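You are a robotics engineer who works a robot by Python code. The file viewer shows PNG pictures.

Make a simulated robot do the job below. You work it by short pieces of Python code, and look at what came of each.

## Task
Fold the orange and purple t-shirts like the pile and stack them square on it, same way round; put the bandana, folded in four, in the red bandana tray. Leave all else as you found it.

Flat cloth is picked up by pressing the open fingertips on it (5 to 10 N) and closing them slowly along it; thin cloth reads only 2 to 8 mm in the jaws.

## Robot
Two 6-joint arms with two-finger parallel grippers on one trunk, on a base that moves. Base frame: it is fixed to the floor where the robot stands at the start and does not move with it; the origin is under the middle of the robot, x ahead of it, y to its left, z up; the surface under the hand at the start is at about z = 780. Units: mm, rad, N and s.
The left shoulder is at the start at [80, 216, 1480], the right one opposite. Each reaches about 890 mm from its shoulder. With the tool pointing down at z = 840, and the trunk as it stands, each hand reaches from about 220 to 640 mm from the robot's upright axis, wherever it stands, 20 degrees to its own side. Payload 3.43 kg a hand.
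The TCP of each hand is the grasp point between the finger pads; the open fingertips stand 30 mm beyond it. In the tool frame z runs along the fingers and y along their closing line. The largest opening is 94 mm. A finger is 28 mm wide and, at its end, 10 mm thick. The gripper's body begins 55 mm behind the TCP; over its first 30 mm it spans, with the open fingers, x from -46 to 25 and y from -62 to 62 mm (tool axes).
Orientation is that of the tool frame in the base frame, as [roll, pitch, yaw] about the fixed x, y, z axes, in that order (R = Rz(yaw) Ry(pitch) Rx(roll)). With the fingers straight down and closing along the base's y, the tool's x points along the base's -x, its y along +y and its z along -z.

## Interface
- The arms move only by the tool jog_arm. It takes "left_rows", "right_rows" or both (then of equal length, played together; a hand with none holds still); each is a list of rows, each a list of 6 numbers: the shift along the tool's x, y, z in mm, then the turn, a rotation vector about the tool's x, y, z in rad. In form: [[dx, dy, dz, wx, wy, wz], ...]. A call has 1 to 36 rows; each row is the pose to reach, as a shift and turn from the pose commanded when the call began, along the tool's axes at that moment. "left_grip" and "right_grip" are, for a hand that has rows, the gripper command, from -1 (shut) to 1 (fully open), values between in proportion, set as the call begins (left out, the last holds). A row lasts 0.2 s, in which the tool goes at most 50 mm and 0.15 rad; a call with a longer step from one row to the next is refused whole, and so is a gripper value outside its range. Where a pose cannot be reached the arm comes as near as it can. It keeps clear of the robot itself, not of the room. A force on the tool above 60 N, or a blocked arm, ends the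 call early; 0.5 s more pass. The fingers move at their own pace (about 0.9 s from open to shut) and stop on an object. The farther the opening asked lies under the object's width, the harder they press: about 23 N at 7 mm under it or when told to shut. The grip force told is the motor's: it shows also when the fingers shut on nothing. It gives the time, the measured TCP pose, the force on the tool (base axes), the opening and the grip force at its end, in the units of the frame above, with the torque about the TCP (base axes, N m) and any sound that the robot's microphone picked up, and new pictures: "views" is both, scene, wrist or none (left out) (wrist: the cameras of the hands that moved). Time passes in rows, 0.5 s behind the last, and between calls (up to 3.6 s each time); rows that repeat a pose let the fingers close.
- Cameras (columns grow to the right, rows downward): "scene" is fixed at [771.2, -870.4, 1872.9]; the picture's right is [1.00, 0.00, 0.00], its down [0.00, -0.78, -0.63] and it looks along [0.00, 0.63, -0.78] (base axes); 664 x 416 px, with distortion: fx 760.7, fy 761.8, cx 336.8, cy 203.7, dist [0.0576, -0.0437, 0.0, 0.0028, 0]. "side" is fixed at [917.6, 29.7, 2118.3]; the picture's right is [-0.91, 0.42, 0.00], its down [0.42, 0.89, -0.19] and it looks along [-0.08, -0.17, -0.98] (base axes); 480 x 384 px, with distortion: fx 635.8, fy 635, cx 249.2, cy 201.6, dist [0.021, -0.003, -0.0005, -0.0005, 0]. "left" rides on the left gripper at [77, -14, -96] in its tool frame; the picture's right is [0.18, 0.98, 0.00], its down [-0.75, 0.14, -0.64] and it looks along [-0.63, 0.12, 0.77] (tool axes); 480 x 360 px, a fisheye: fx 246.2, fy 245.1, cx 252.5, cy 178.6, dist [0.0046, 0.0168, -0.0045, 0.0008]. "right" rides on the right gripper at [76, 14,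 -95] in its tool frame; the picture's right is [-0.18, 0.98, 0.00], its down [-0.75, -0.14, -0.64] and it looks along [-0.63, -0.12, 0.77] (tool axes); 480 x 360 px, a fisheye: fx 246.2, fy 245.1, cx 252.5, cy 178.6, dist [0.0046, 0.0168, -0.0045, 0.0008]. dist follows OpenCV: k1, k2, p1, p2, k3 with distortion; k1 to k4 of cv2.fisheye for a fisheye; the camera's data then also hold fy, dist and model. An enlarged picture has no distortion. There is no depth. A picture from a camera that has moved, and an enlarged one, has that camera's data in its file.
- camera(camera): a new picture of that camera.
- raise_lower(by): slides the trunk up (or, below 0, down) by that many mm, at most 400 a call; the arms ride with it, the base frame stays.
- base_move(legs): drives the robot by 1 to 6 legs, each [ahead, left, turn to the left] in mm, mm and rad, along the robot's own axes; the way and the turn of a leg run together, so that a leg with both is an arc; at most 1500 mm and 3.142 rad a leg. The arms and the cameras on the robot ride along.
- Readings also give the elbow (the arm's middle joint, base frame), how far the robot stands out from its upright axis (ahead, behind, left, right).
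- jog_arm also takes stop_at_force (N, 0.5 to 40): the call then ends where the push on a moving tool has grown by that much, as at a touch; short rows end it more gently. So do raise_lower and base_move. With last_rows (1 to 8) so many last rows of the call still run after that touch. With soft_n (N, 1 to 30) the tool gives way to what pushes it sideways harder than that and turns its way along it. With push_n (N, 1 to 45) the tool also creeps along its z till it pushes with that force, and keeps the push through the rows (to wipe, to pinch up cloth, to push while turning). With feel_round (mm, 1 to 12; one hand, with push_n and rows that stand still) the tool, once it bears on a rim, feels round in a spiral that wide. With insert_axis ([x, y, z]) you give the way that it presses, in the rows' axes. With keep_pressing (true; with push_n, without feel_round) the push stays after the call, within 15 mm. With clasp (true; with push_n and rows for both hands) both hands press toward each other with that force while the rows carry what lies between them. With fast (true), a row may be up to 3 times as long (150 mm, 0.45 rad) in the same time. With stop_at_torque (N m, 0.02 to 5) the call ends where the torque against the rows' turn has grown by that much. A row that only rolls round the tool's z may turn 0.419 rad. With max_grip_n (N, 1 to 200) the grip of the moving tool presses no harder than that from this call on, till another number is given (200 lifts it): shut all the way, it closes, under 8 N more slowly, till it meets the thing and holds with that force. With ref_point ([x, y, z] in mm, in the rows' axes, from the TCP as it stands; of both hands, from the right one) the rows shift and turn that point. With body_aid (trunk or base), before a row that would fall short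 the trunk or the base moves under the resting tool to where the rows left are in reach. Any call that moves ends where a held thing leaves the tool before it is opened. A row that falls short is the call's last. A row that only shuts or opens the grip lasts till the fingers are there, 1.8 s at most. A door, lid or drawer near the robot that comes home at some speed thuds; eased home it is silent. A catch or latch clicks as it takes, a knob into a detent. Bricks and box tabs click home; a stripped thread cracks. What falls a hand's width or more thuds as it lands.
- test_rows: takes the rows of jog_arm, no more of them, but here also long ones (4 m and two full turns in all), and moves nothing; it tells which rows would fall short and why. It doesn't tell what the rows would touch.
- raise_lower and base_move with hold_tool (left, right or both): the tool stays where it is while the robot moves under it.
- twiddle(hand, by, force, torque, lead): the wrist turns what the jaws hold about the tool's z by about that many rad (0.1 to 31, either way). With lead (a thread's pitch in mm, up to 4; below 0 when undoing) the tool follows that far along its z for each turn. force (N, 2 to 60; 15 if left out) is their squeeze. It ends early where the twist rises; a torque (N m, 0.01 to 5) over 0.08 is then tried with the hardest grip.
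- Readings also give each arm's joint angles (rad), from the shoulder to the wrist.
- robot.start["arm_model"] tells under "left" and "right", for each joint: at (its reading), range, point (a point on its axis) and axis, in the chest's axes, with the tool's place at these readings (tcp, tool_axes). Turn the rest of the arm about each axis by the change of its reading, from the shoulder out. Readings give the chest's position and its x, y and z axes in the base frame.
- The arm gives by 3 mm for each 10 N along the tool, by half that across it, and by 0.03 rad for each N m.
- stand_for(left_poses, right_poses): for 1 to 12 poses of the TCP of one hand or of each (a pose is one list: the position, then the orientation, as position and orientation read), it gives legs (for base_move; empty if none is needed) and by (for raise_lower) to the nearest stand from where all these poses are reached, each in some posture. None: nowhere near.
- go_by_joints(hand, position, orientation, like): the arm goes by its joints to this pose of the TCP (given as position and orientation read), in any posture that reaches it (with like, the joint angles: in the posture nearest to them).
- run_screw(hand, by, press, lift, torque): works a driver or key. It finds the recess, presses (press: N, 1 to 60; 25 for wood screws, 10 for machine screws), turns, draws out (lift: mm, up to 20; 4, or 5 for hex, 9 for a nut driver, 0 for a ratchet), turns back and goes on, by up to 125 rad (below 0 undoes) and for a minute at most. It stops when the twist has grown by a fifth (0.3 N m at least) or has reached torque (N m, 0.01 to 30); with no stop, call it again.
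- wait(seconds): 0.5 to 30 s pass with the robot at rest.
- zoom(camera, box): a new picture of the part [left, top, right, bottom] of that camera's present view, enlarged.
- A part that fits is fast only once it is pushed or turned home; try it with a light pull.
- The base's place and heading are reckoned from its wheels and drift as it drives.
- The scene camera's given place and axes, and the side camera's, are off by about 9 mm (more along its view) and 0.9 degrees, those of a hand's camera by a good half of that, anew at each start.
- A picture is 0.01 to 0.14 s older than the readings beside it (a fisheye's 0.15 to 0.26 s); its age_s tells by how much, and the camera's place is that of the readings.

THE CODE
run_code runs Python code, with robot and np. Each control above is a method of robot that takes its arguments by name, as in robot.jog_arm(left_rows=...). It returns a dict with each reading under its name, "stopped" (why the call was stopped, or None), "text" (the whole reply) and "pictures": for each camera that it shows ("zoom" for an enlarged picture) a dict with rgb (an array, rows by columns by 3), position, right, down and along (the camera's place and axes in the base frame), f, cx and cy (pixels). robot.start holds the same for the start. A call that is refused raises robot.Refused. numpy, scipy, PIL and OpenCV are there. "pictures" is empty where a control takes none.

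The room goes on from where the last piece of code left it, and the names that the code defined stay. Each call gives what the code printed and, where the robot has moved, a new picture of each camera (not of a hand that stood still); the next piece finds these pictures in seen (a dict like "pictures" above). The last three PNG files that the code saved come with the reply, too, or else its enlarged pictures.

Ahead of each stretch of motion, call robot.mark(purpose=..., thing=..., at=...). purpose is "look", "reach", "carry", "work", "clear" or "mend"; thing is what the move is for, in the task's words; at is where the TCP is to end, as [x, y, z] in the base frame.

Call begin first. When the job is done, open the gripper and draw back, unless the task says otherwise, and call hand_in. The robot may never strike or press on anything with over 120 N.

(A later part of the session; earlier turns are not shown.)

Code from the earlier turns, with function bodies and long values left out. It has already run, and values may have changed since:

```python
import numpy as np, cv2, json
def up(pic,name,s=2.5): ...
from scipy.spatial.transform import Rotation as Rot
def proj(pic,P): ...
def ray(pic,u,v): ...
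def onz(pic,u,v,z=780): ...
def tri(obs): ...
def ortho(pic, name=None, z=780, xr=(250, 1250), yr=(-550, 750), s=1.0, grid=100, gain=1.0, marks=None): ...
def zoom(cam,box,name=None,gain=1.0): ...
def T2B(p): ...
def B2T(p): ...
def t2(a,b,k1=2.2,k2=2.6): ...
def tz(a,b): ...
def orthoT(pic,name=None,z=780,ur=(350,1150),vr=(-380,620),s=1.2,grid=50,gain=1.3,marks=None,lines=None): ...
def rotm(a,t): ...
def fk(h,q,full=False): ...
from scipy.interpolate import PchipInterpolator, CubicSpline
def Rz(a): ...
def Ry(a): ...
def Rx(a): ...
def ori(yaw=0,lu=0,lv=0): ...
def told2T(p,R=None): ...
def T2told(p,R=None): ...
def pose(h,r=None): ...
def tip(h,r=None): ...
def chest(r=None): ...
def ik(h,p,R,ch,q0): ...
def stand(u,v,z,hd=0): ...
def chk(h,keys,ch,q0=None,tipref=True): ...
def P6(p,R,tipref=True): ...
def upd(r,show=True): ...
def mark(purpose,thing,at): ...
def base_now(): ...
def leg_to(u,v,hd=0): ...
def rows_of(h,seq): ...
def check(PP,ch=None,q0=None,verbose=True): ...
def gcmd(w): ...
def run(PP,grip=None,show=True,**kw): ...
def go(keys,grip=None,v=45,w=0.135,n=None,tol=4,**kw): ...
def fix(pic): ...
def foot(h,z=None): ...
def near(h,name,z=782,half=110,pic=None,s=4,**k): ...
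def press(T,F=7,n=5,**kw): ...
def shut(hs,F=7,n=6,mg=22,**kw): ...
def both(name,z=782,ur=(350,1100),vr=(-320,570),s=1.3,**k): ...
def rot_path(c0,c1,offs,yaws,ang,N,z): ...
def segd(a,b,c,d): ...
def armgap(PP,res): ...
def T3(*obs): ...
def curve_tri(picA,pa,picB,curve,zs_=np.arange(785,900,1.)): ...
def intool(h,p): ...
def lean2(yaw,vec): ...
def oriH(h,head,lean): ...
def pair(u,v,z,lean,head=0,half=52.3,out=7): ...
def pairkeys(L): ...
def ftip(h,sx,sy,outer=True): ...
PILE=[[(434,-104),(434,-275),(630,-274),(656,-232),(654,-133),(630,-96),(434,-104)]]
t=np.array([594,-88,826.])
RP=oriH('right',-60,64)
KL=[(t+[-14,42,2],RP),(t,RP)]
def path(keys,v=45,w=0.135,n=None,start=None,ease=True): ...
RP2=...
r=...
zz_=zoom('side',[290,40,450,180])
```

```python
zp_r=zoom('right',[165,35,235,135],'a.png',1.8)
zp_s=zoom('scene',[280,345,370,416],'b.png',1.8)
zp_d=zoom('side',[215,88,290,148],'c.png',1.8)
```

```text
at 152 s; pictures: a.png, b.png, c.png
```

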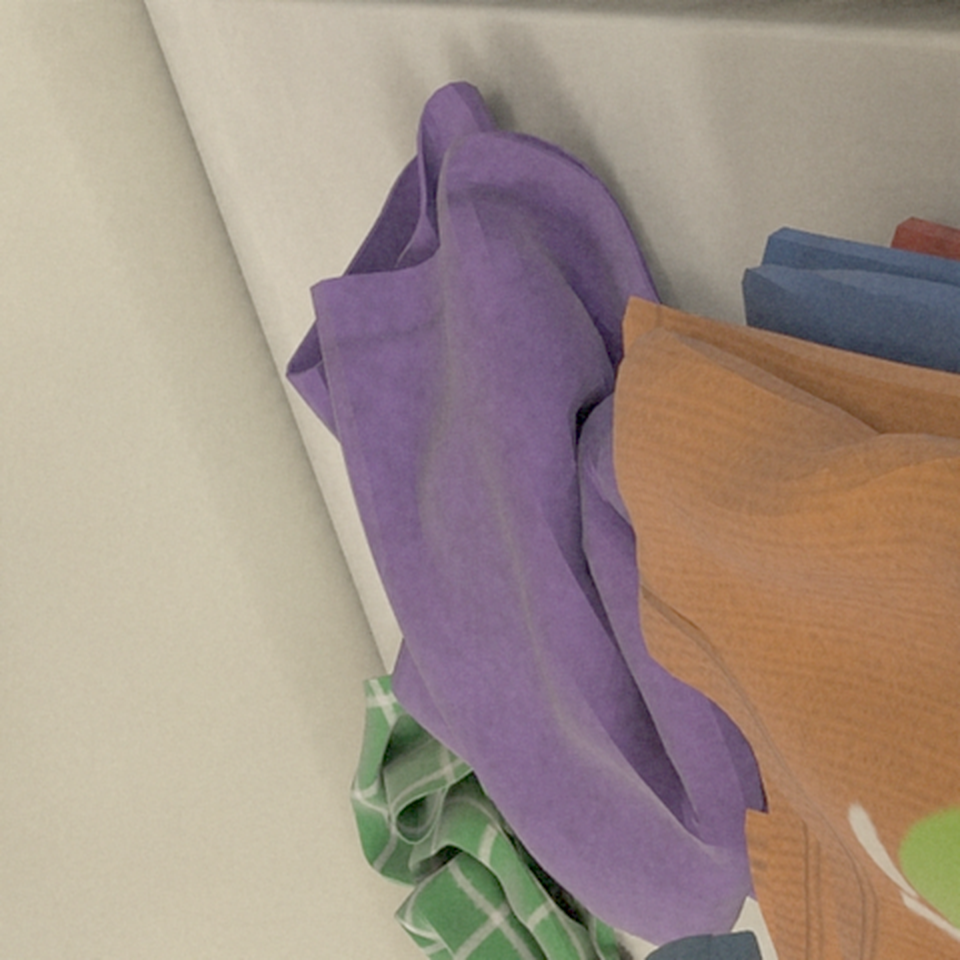

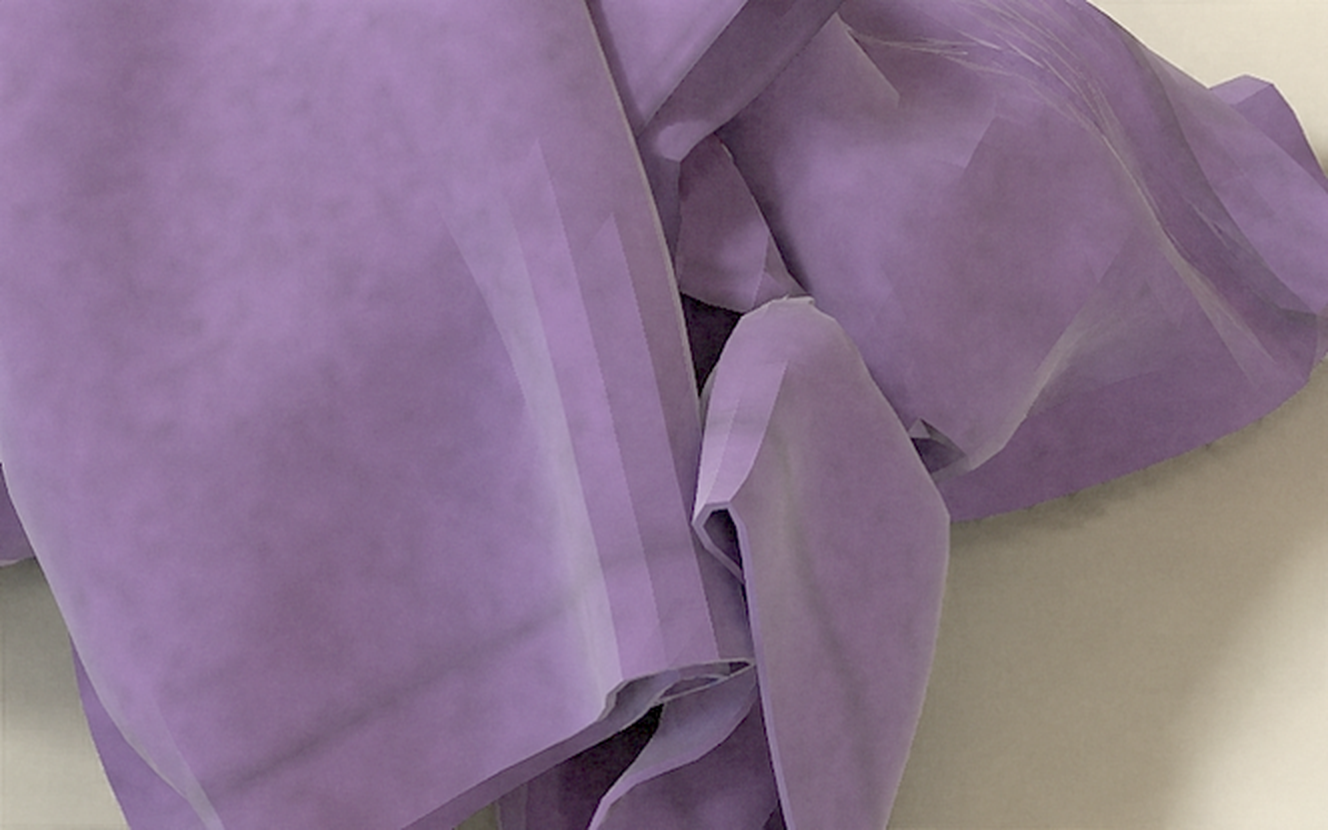

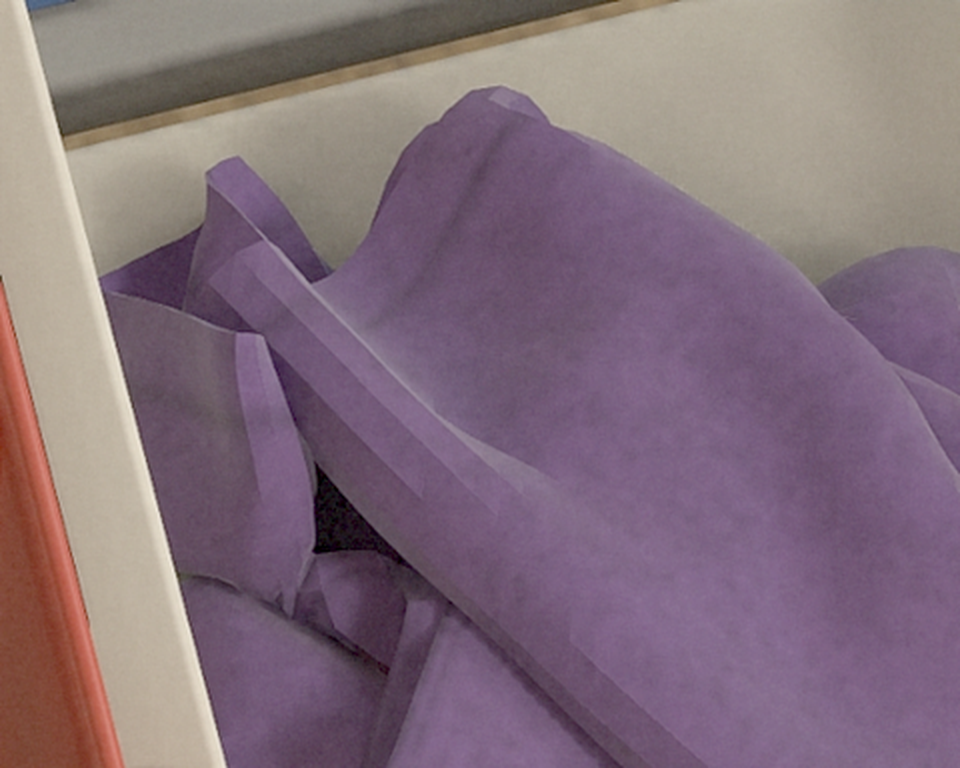

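```python
ZR=fix(zp_r)
print('A',T3((zp_s,750,662),(zp_d,210,281),(ZR,312,288)),T3((zp_s,750,662),(zp_d,210,281)))
print('hem 1',T3((zp_s,620,685),(zp_d,268,241)))
print('hem 2',T3((zp_s,600,718),(zp_d,312,284)))
for pa in [(500,782),(405,828)]: print('hem',curve_tri(zp_s,pa,zp_d,[(312,284),(345,265),(372,228),(390,180),(415,140),(470,95)]))
for pa in [(725,530),(700,400),(665,230),(600,40)]: print('seam',curve_tri(zp_s,pa,zp_d,[(210,281),(250,328),(300,440),(420,570),(560,700),(620,768)]),curve_tri(zp_s,pa,ZR,[(312,288),(330,400),(360,510),(405,640),(470,770),(530,855),(620,920)]))
print('B',T3((zp_s,712,505),(zp_d,250,333),(ZR,288,372)))
print('loop',T3((zp_d,228,158),(ZR,452,84)))
orthoT(zz5:=zoom('side',[205,80,330,190]),'a.png',z=830,ur=(640,900),vr=(-320,-50),s=3.4,grid=20,gain=1.7)
```

```text
A (array([ 820., -249.,  829.]), array([3. , 3.5, 4.4])) (array([ 821., -252.,  831.]), array([2.2, 2.2]))
hem 1 (array([ 807., -257.,  829.]), array([0.1, 0.1]))
hem 2 (array([ 802., -254.,  811.]), array([1.6, 1.6]))
hem (array([ 792., -260.,  802.]), np.float64(0.3))
hem (array([ 782., -271.,  807.]), np.float64(0.1))
seam (array([ 818., -243.,  848.]), np.float64(0.5)) (array([ 817., -236.,  832.]), np.float64(0.4))
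seam (array([ 811., -220.,  834.]), np.float64(0.8)) (array([ 811., -221.,  837.]), np.float64(1.2))
seam (array([ 802., -201.,  840.]), np.float64(0.6)) (array([ 803., -201.,  841.]), np.float64(0.6))
seam (array([ 789., -177.,  842.]), np.float64(0.5)) (array([ 790., -178.,  845.]), np.float64(0.5))
B (array([ 815., -235.,  843.]), array([2.4, 2.4, 4.5]))
loop (array([ 806., -283.,  787.]), array([4.9, 4.9]))
at 152 s; pictures: a.png
```

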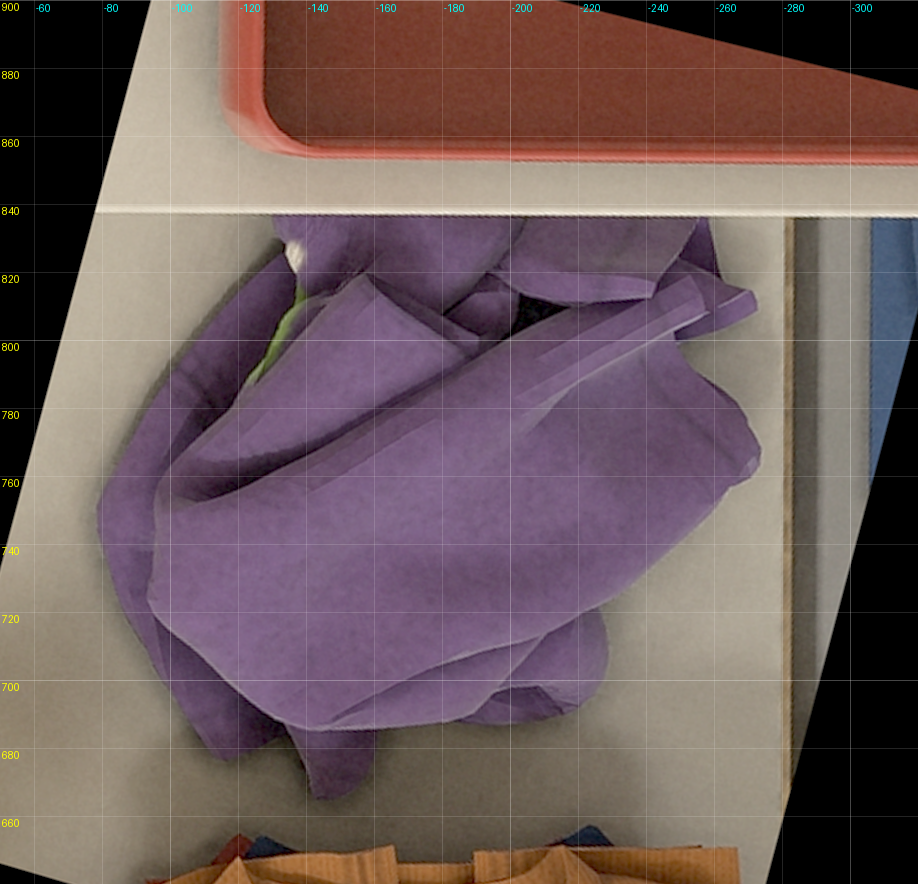

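```python
mark('reach','purple t-shirt',[795,-250,900])
r=upd(robot.base_move(legs=[leg_to(192,90)]),False); print(base_now())
RA=ori(117,-3,0)
KR=[([720,-150,925],ori(105,-25,0)),([790,-250,875],RA)]
KL=[([690,180,920],ori(-10,-30,25)),([640,150,960],ori(-35,-25,15))]
PP=path({'left':KL,'right':KR}); bad,res=check(PP); print(armgap(PP,res))
r=run(PP,grip={'right':28,'left':40})
zr=zoom('right',[150,70,350,230],'a.png',1.7); zs=zoom('scene',[250,290,400,416],'b.png',1.6)
orthoT(fix(zr),'c.png',z=825,ur=(720,880),vr=(-320,-160),s=5.5,grid=10,gain=1.7,lines=foot('right'),marks=[(821,-252),(807,-257),(802,-254)])
```

```text
[ 1.88828894e+02  9.54866184e+01 -7.05360919e-02]
left rows 12 max err 0.0 at 8 elbow zmin 1065 qmin [-0.35 -0.15  1.45  0.09 -1.5  -0.24] qmax [ 0.15  0.1   2.15  0.81 -1.13  0.28]
right rows 12 max err 0.0 at 5 elbow zmin 1065 qmin [-0.59 -0.39  1.14 -0.58 -1.61 -2.29] qmax [ 0.24  0.49  2.07  0.04 -0.87 -0.84]
min wrist dist 408, tcp dist 289
[326. 324. 324. 326. 332. 341. 354. 370. 390. 387. 380. 376.]
t=158.1 stop=None
 left tip [641.7 152.8 959.3] z-axis [ 0.42 -0.25 -0.87] y-axis [0.56 0.82 0.03] F [ 0.9 -1.2 -0.3] w 40.0 gf 0.0
 right tip [ 791.1 -249.   874.6] z-axis [ 0.05 -0.01 -1.  ] y-axis [-0.89 -0.45 -0.04] F [2.  1.  1.2] w 29.2 gf 0.0
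at 158 s; pictures: scene, right, left, side, a.png, b.png, c.png
```

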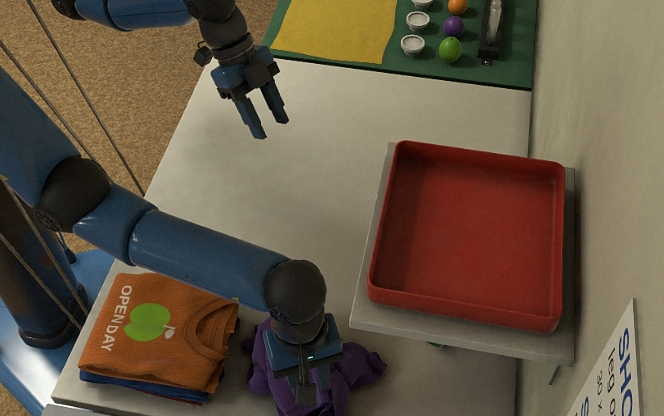

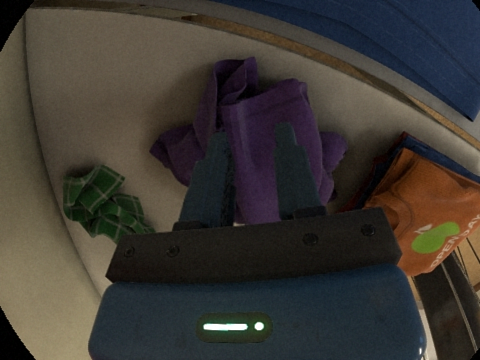

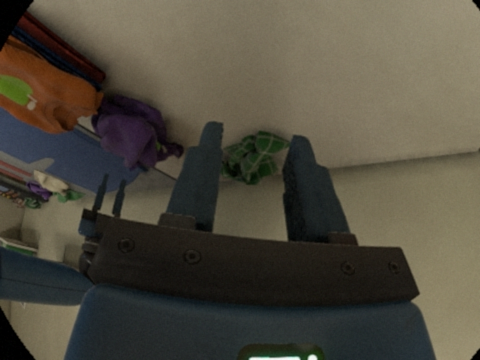

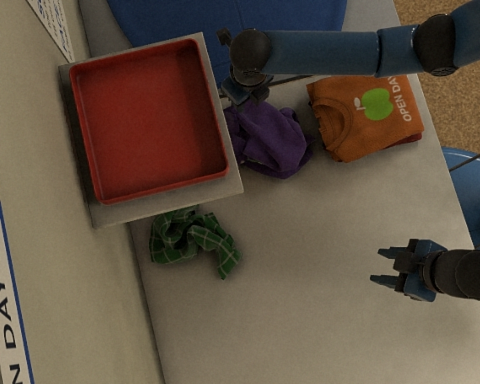

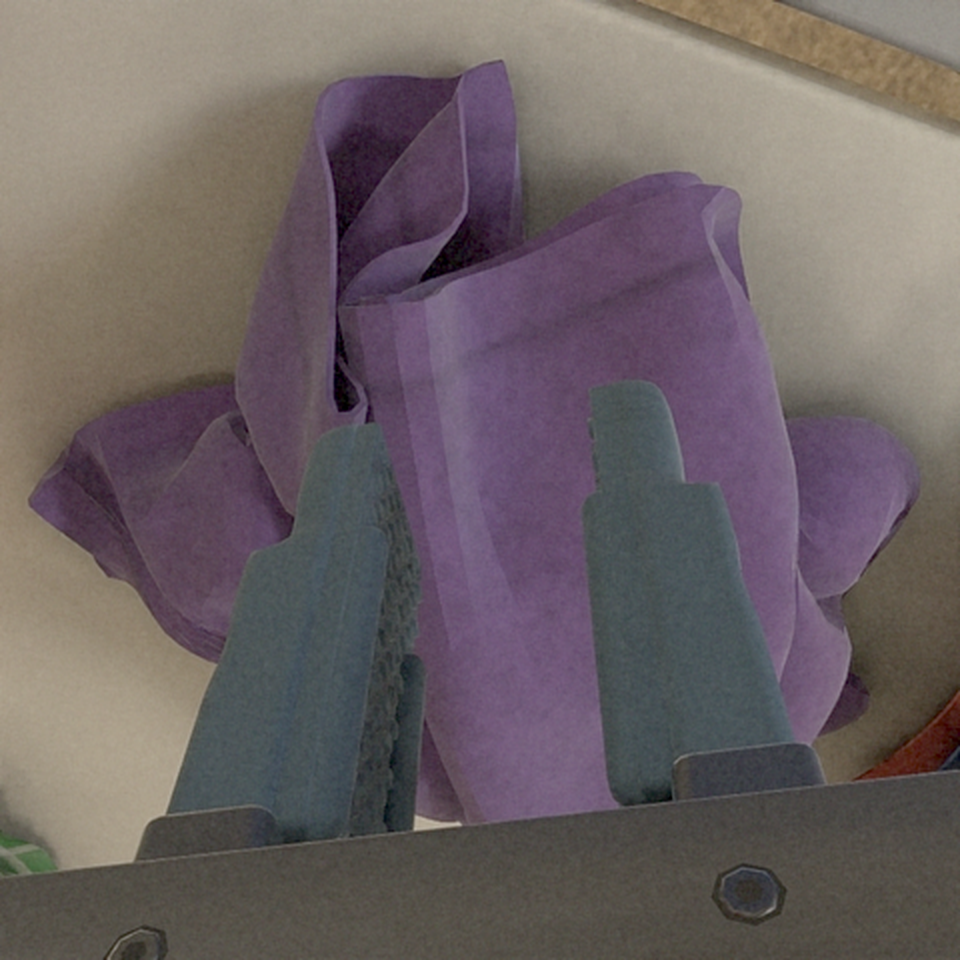

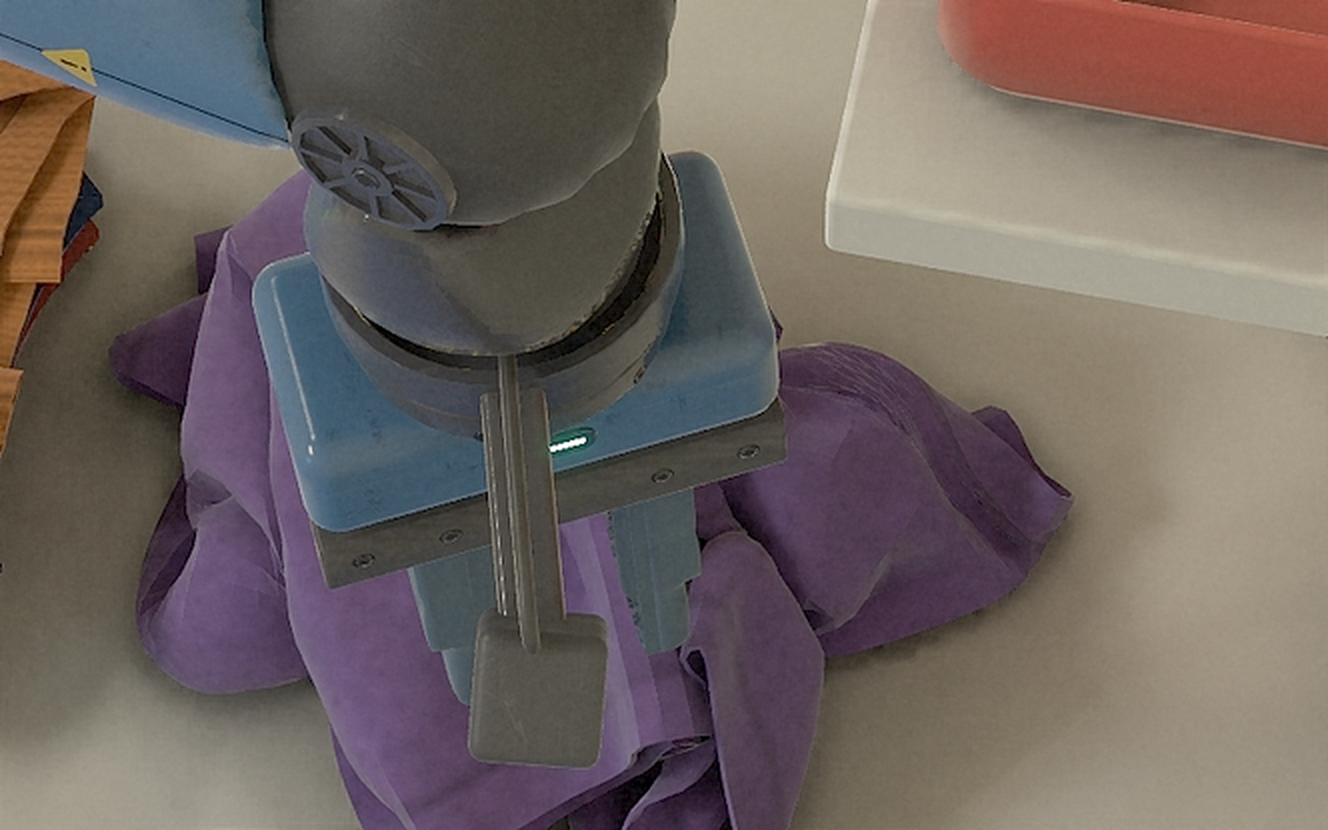

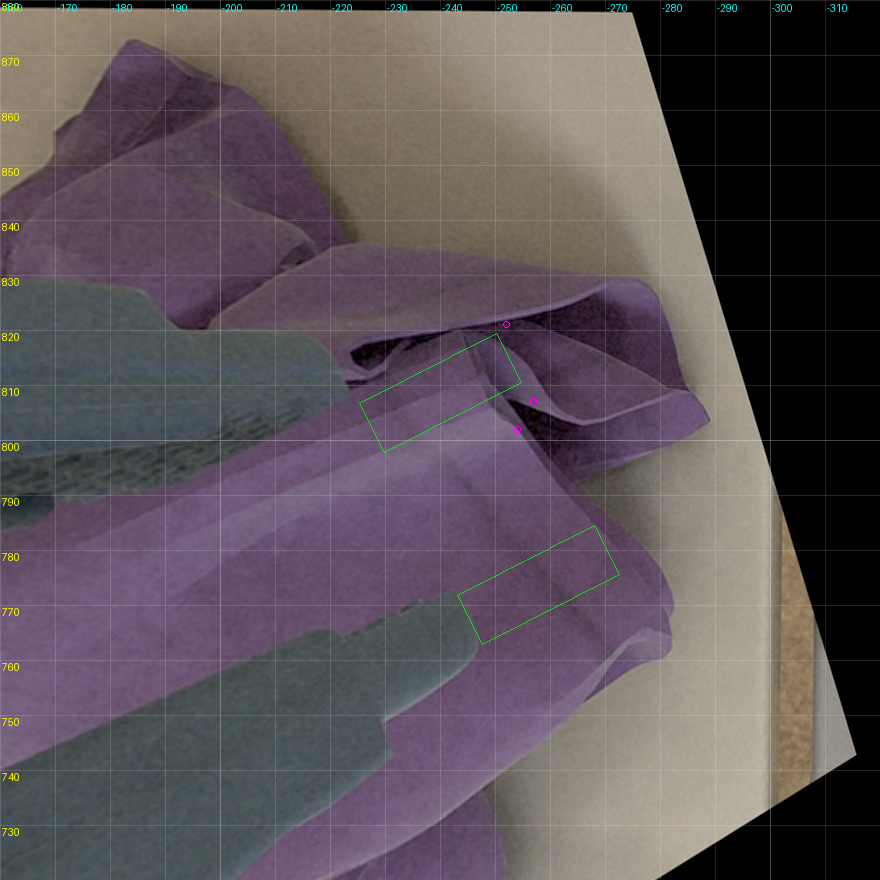

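```python
mark('reach','purple t-shirt',[790,-248,832])
r=go({'right':[([792,-248,830],RA),([792,-248,801],RA)]},v=[25,14])
r=shut(['right'],F=0,n=5)
zr=zoom('right',[170,60,330,180],'a.png',1.7)
```

```text
right rows 5 max err 0.0 at 0 elbow zmin 1128 qmin [ 0.25  0.5   0.81  0.01 -1.53 -2.29] qmax [ 0.25  0.55  1.09  0.01 -1.31 -2.29]
t=159.8 stop=None
 left tip [641.4 152.7 959.4] z-axis [ 0.42 -0.25 -0.87] y-axis [0.56 0.82 0.03] F [ 0.9 -1.2 -0.3] w 40.0 gf 0.1
 right tip [ 791.8 -247.8  801. ] z-axis [ 0.05  0.01 -1.  ] y-axis [-0.89 -0.45 -0.05] F [ 1.2 -1.4  1.5] w 25.2 gf 0.1
t=166.1 stop=None
 left tip [641.7 152.7 959.3] z-axis [ 0.42 -0.25 -0.87] y-axis [0.56 0.82 0.03] F [ 0.8 -1.3 -0.3] w 40.0 gf 0.1
 right tip [ 791.8 -248.1  800.8] z-axis [ 0.05  0.01 -1.  ] y-axis [-0.89 -0.45 -0.05] F [2.3 1.  1.2] w 0.0 gf 8.3
at 166 s; pictures: scene, right, side, a.png
```

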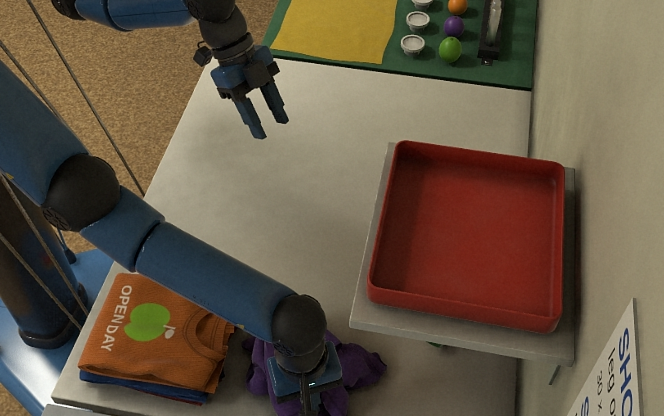

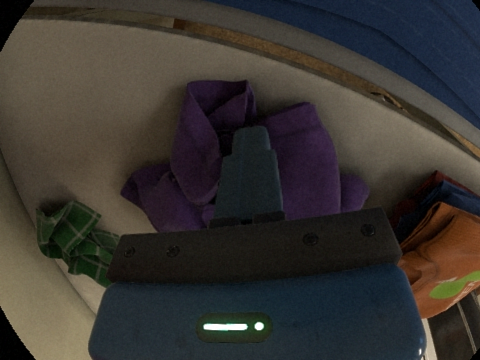

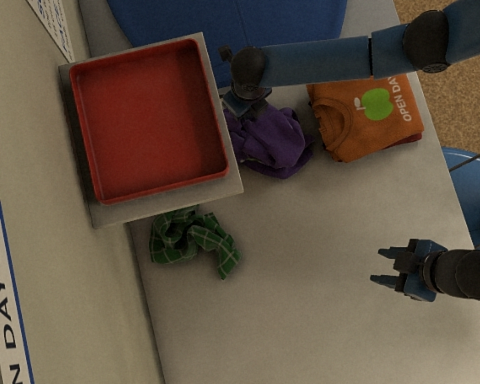

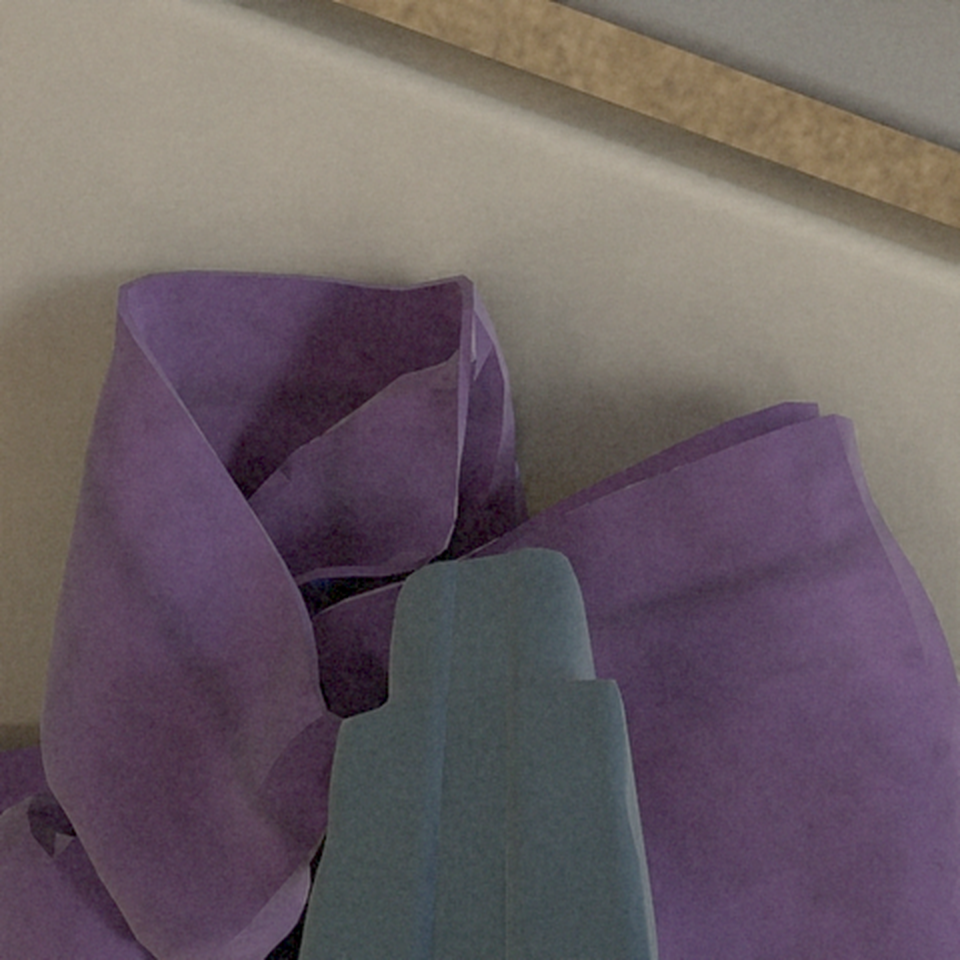

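```python
mark('mend','purple t-shirt',[779,-249,814])
r=go({'right':[([788,-248,822],RA),([780,-249,818],RA),([780,-249,792],RA)]},v=[12,8,14],grip={'right':34},max_grip_n=200,show=False)
r=press({'right':[780,-249,785]},n=5)
zr=zoom('right',[170,60,330,180],'a.png',1.7)
r=shut(['right'],n=5)
zr=zoom('right',[170,60,330,180],'b.png',1.7)
```

```text
right rows 6 max err 0.0 at 1 elbow zmin 1126 qmin [ 0.25  0.49  0.84  0.01 -1.41 -2.3 ] qmax [ 0.25  0.54  0.97  0.02 -1.3  -2.29]
t=169.1 stop=None
 left tip [641.  153.1 959.5] z-axis [ 0.42 -0.25 -0.87] y-axis [0.56 0.82 0.03] F [ 0.8 -1.3 -0.3] w 40.0 gf 0.0
 right tip [ 780.3 -248.8  790. ] z-axis [ 0.06 -0.   -1.  ] y-axis [-0.89 -0.45 -0.05] F [0.8 0.  7.4] w 33.8 gf 0.2
t=175.1 stop=None
 left tip [641.  153.1 959.7] z-axis [ 0.42 -0.25 -0.87] y-axis [0.56 0.82 0.03] F [ 0.7 -1.1 -0.4] w 40.0 gf 0.0
 right tip [ 779.6 -249.   789.1] z-axis [ 0.05  0.   -1.  ] y-axis [-0.89 -0.45 -0.05] F [-0.2 -0.3  6.7] w 5.8 gf 3.5
at 175 s; pictures: scene, right, side, a.png, b.png
```

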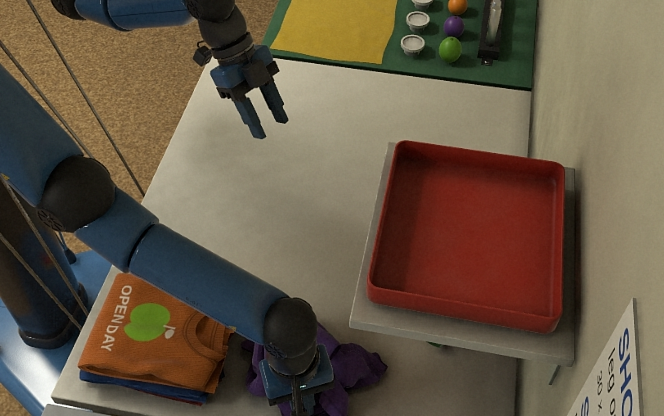

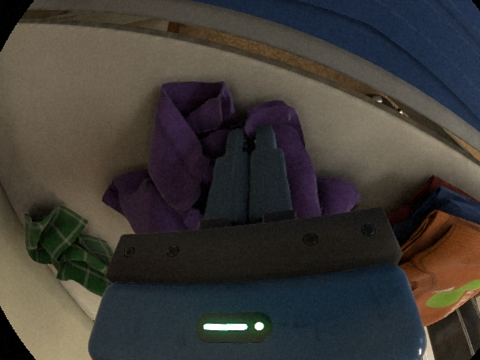

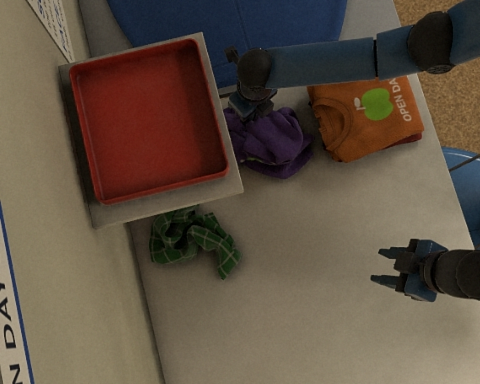

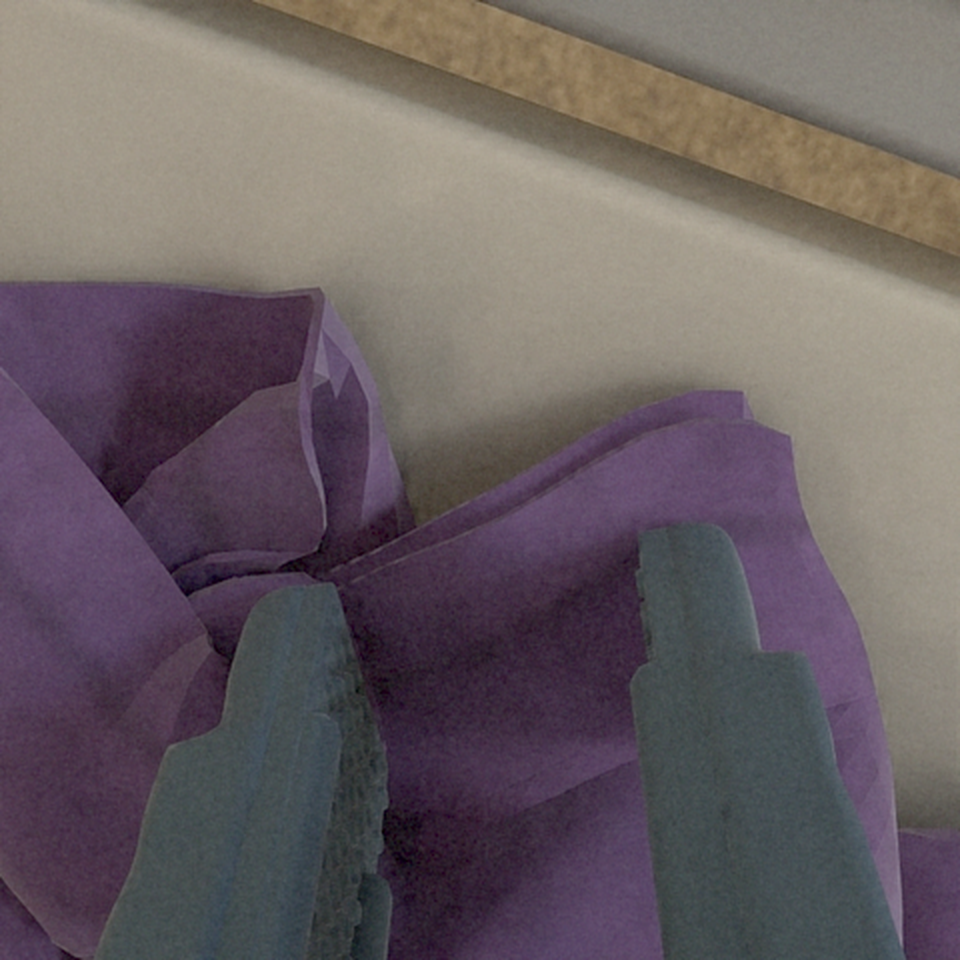

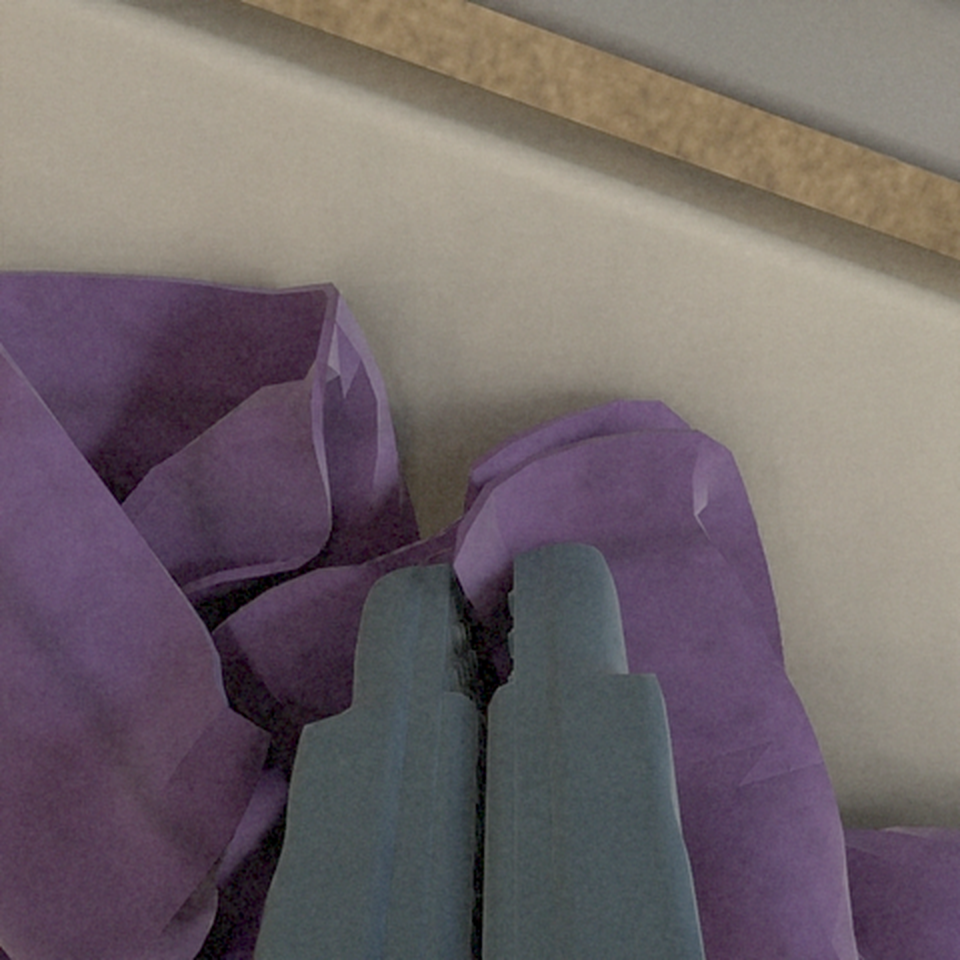

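```python
mark('carry','purple t-shirt',[700,150,1360])
KR=[([768,-235,890],ori(115,-14,-3)),([752,-140,1020],ori(112,-32,-8)),([735,10,1190],ori(108,-52,-14)),([725,160,1355],oriH('right',18,76))]
KL=[([625,200,980],ori(-45,-35,20)),([590,280,1020],ori(-70,-52,28)),([565,340,1060],oriH('left',-33,76)),([555,350,1080],oriH('left',-35,88))]
PP=path({'left':KL,'right':KR},v=[30,38,42,42]); bad,res=check(PP); print(armgap(PP,res))
print(np.round(res['right'][1][::3]))
if bad<3: r=run(PP)
zl=zoom('left',[60,0,440,200],'a.png',1.6); zs=zoom('scene',[200,0,460,260],'b.png',1.6)
```

```text
left rows 21 max err 3.3 at 20 elbow zmin 1066 qmin [-0.33 -0.57  2.15  0.11 -1.71 -3.  ] qmax [ 1.09 -0.17  2.37  1.55 -1.13 -0.29]
right rows 21 max err 0.0 at 20 elbow zmin 1071 qmin [-0.72  0.08  0.97 -0.4  -1.65 -2.3 ] qmax [ 0.28  0.46  2.47  0.21 -1.36 -1.46]
min wrist dist 530, tcp dist 390
[384. 397. 410. 424. 439. 451. 456. 437. 415. 395. 379. 366. 356. 348.
 340. 332. 323. 313. 302. 289. 282.]
[[ 758. -250. 1041.]
 [ 708. -247. 1122.]
 [ 647. -195. 1194.]
 [ 605. -139. 1248.]
 [ 579.  -95. 1286.]
 [ 545.  -25. 1339.]
 [ 518.   49. 1388.]]
at 175 s; pictures: a.png, b.png
```

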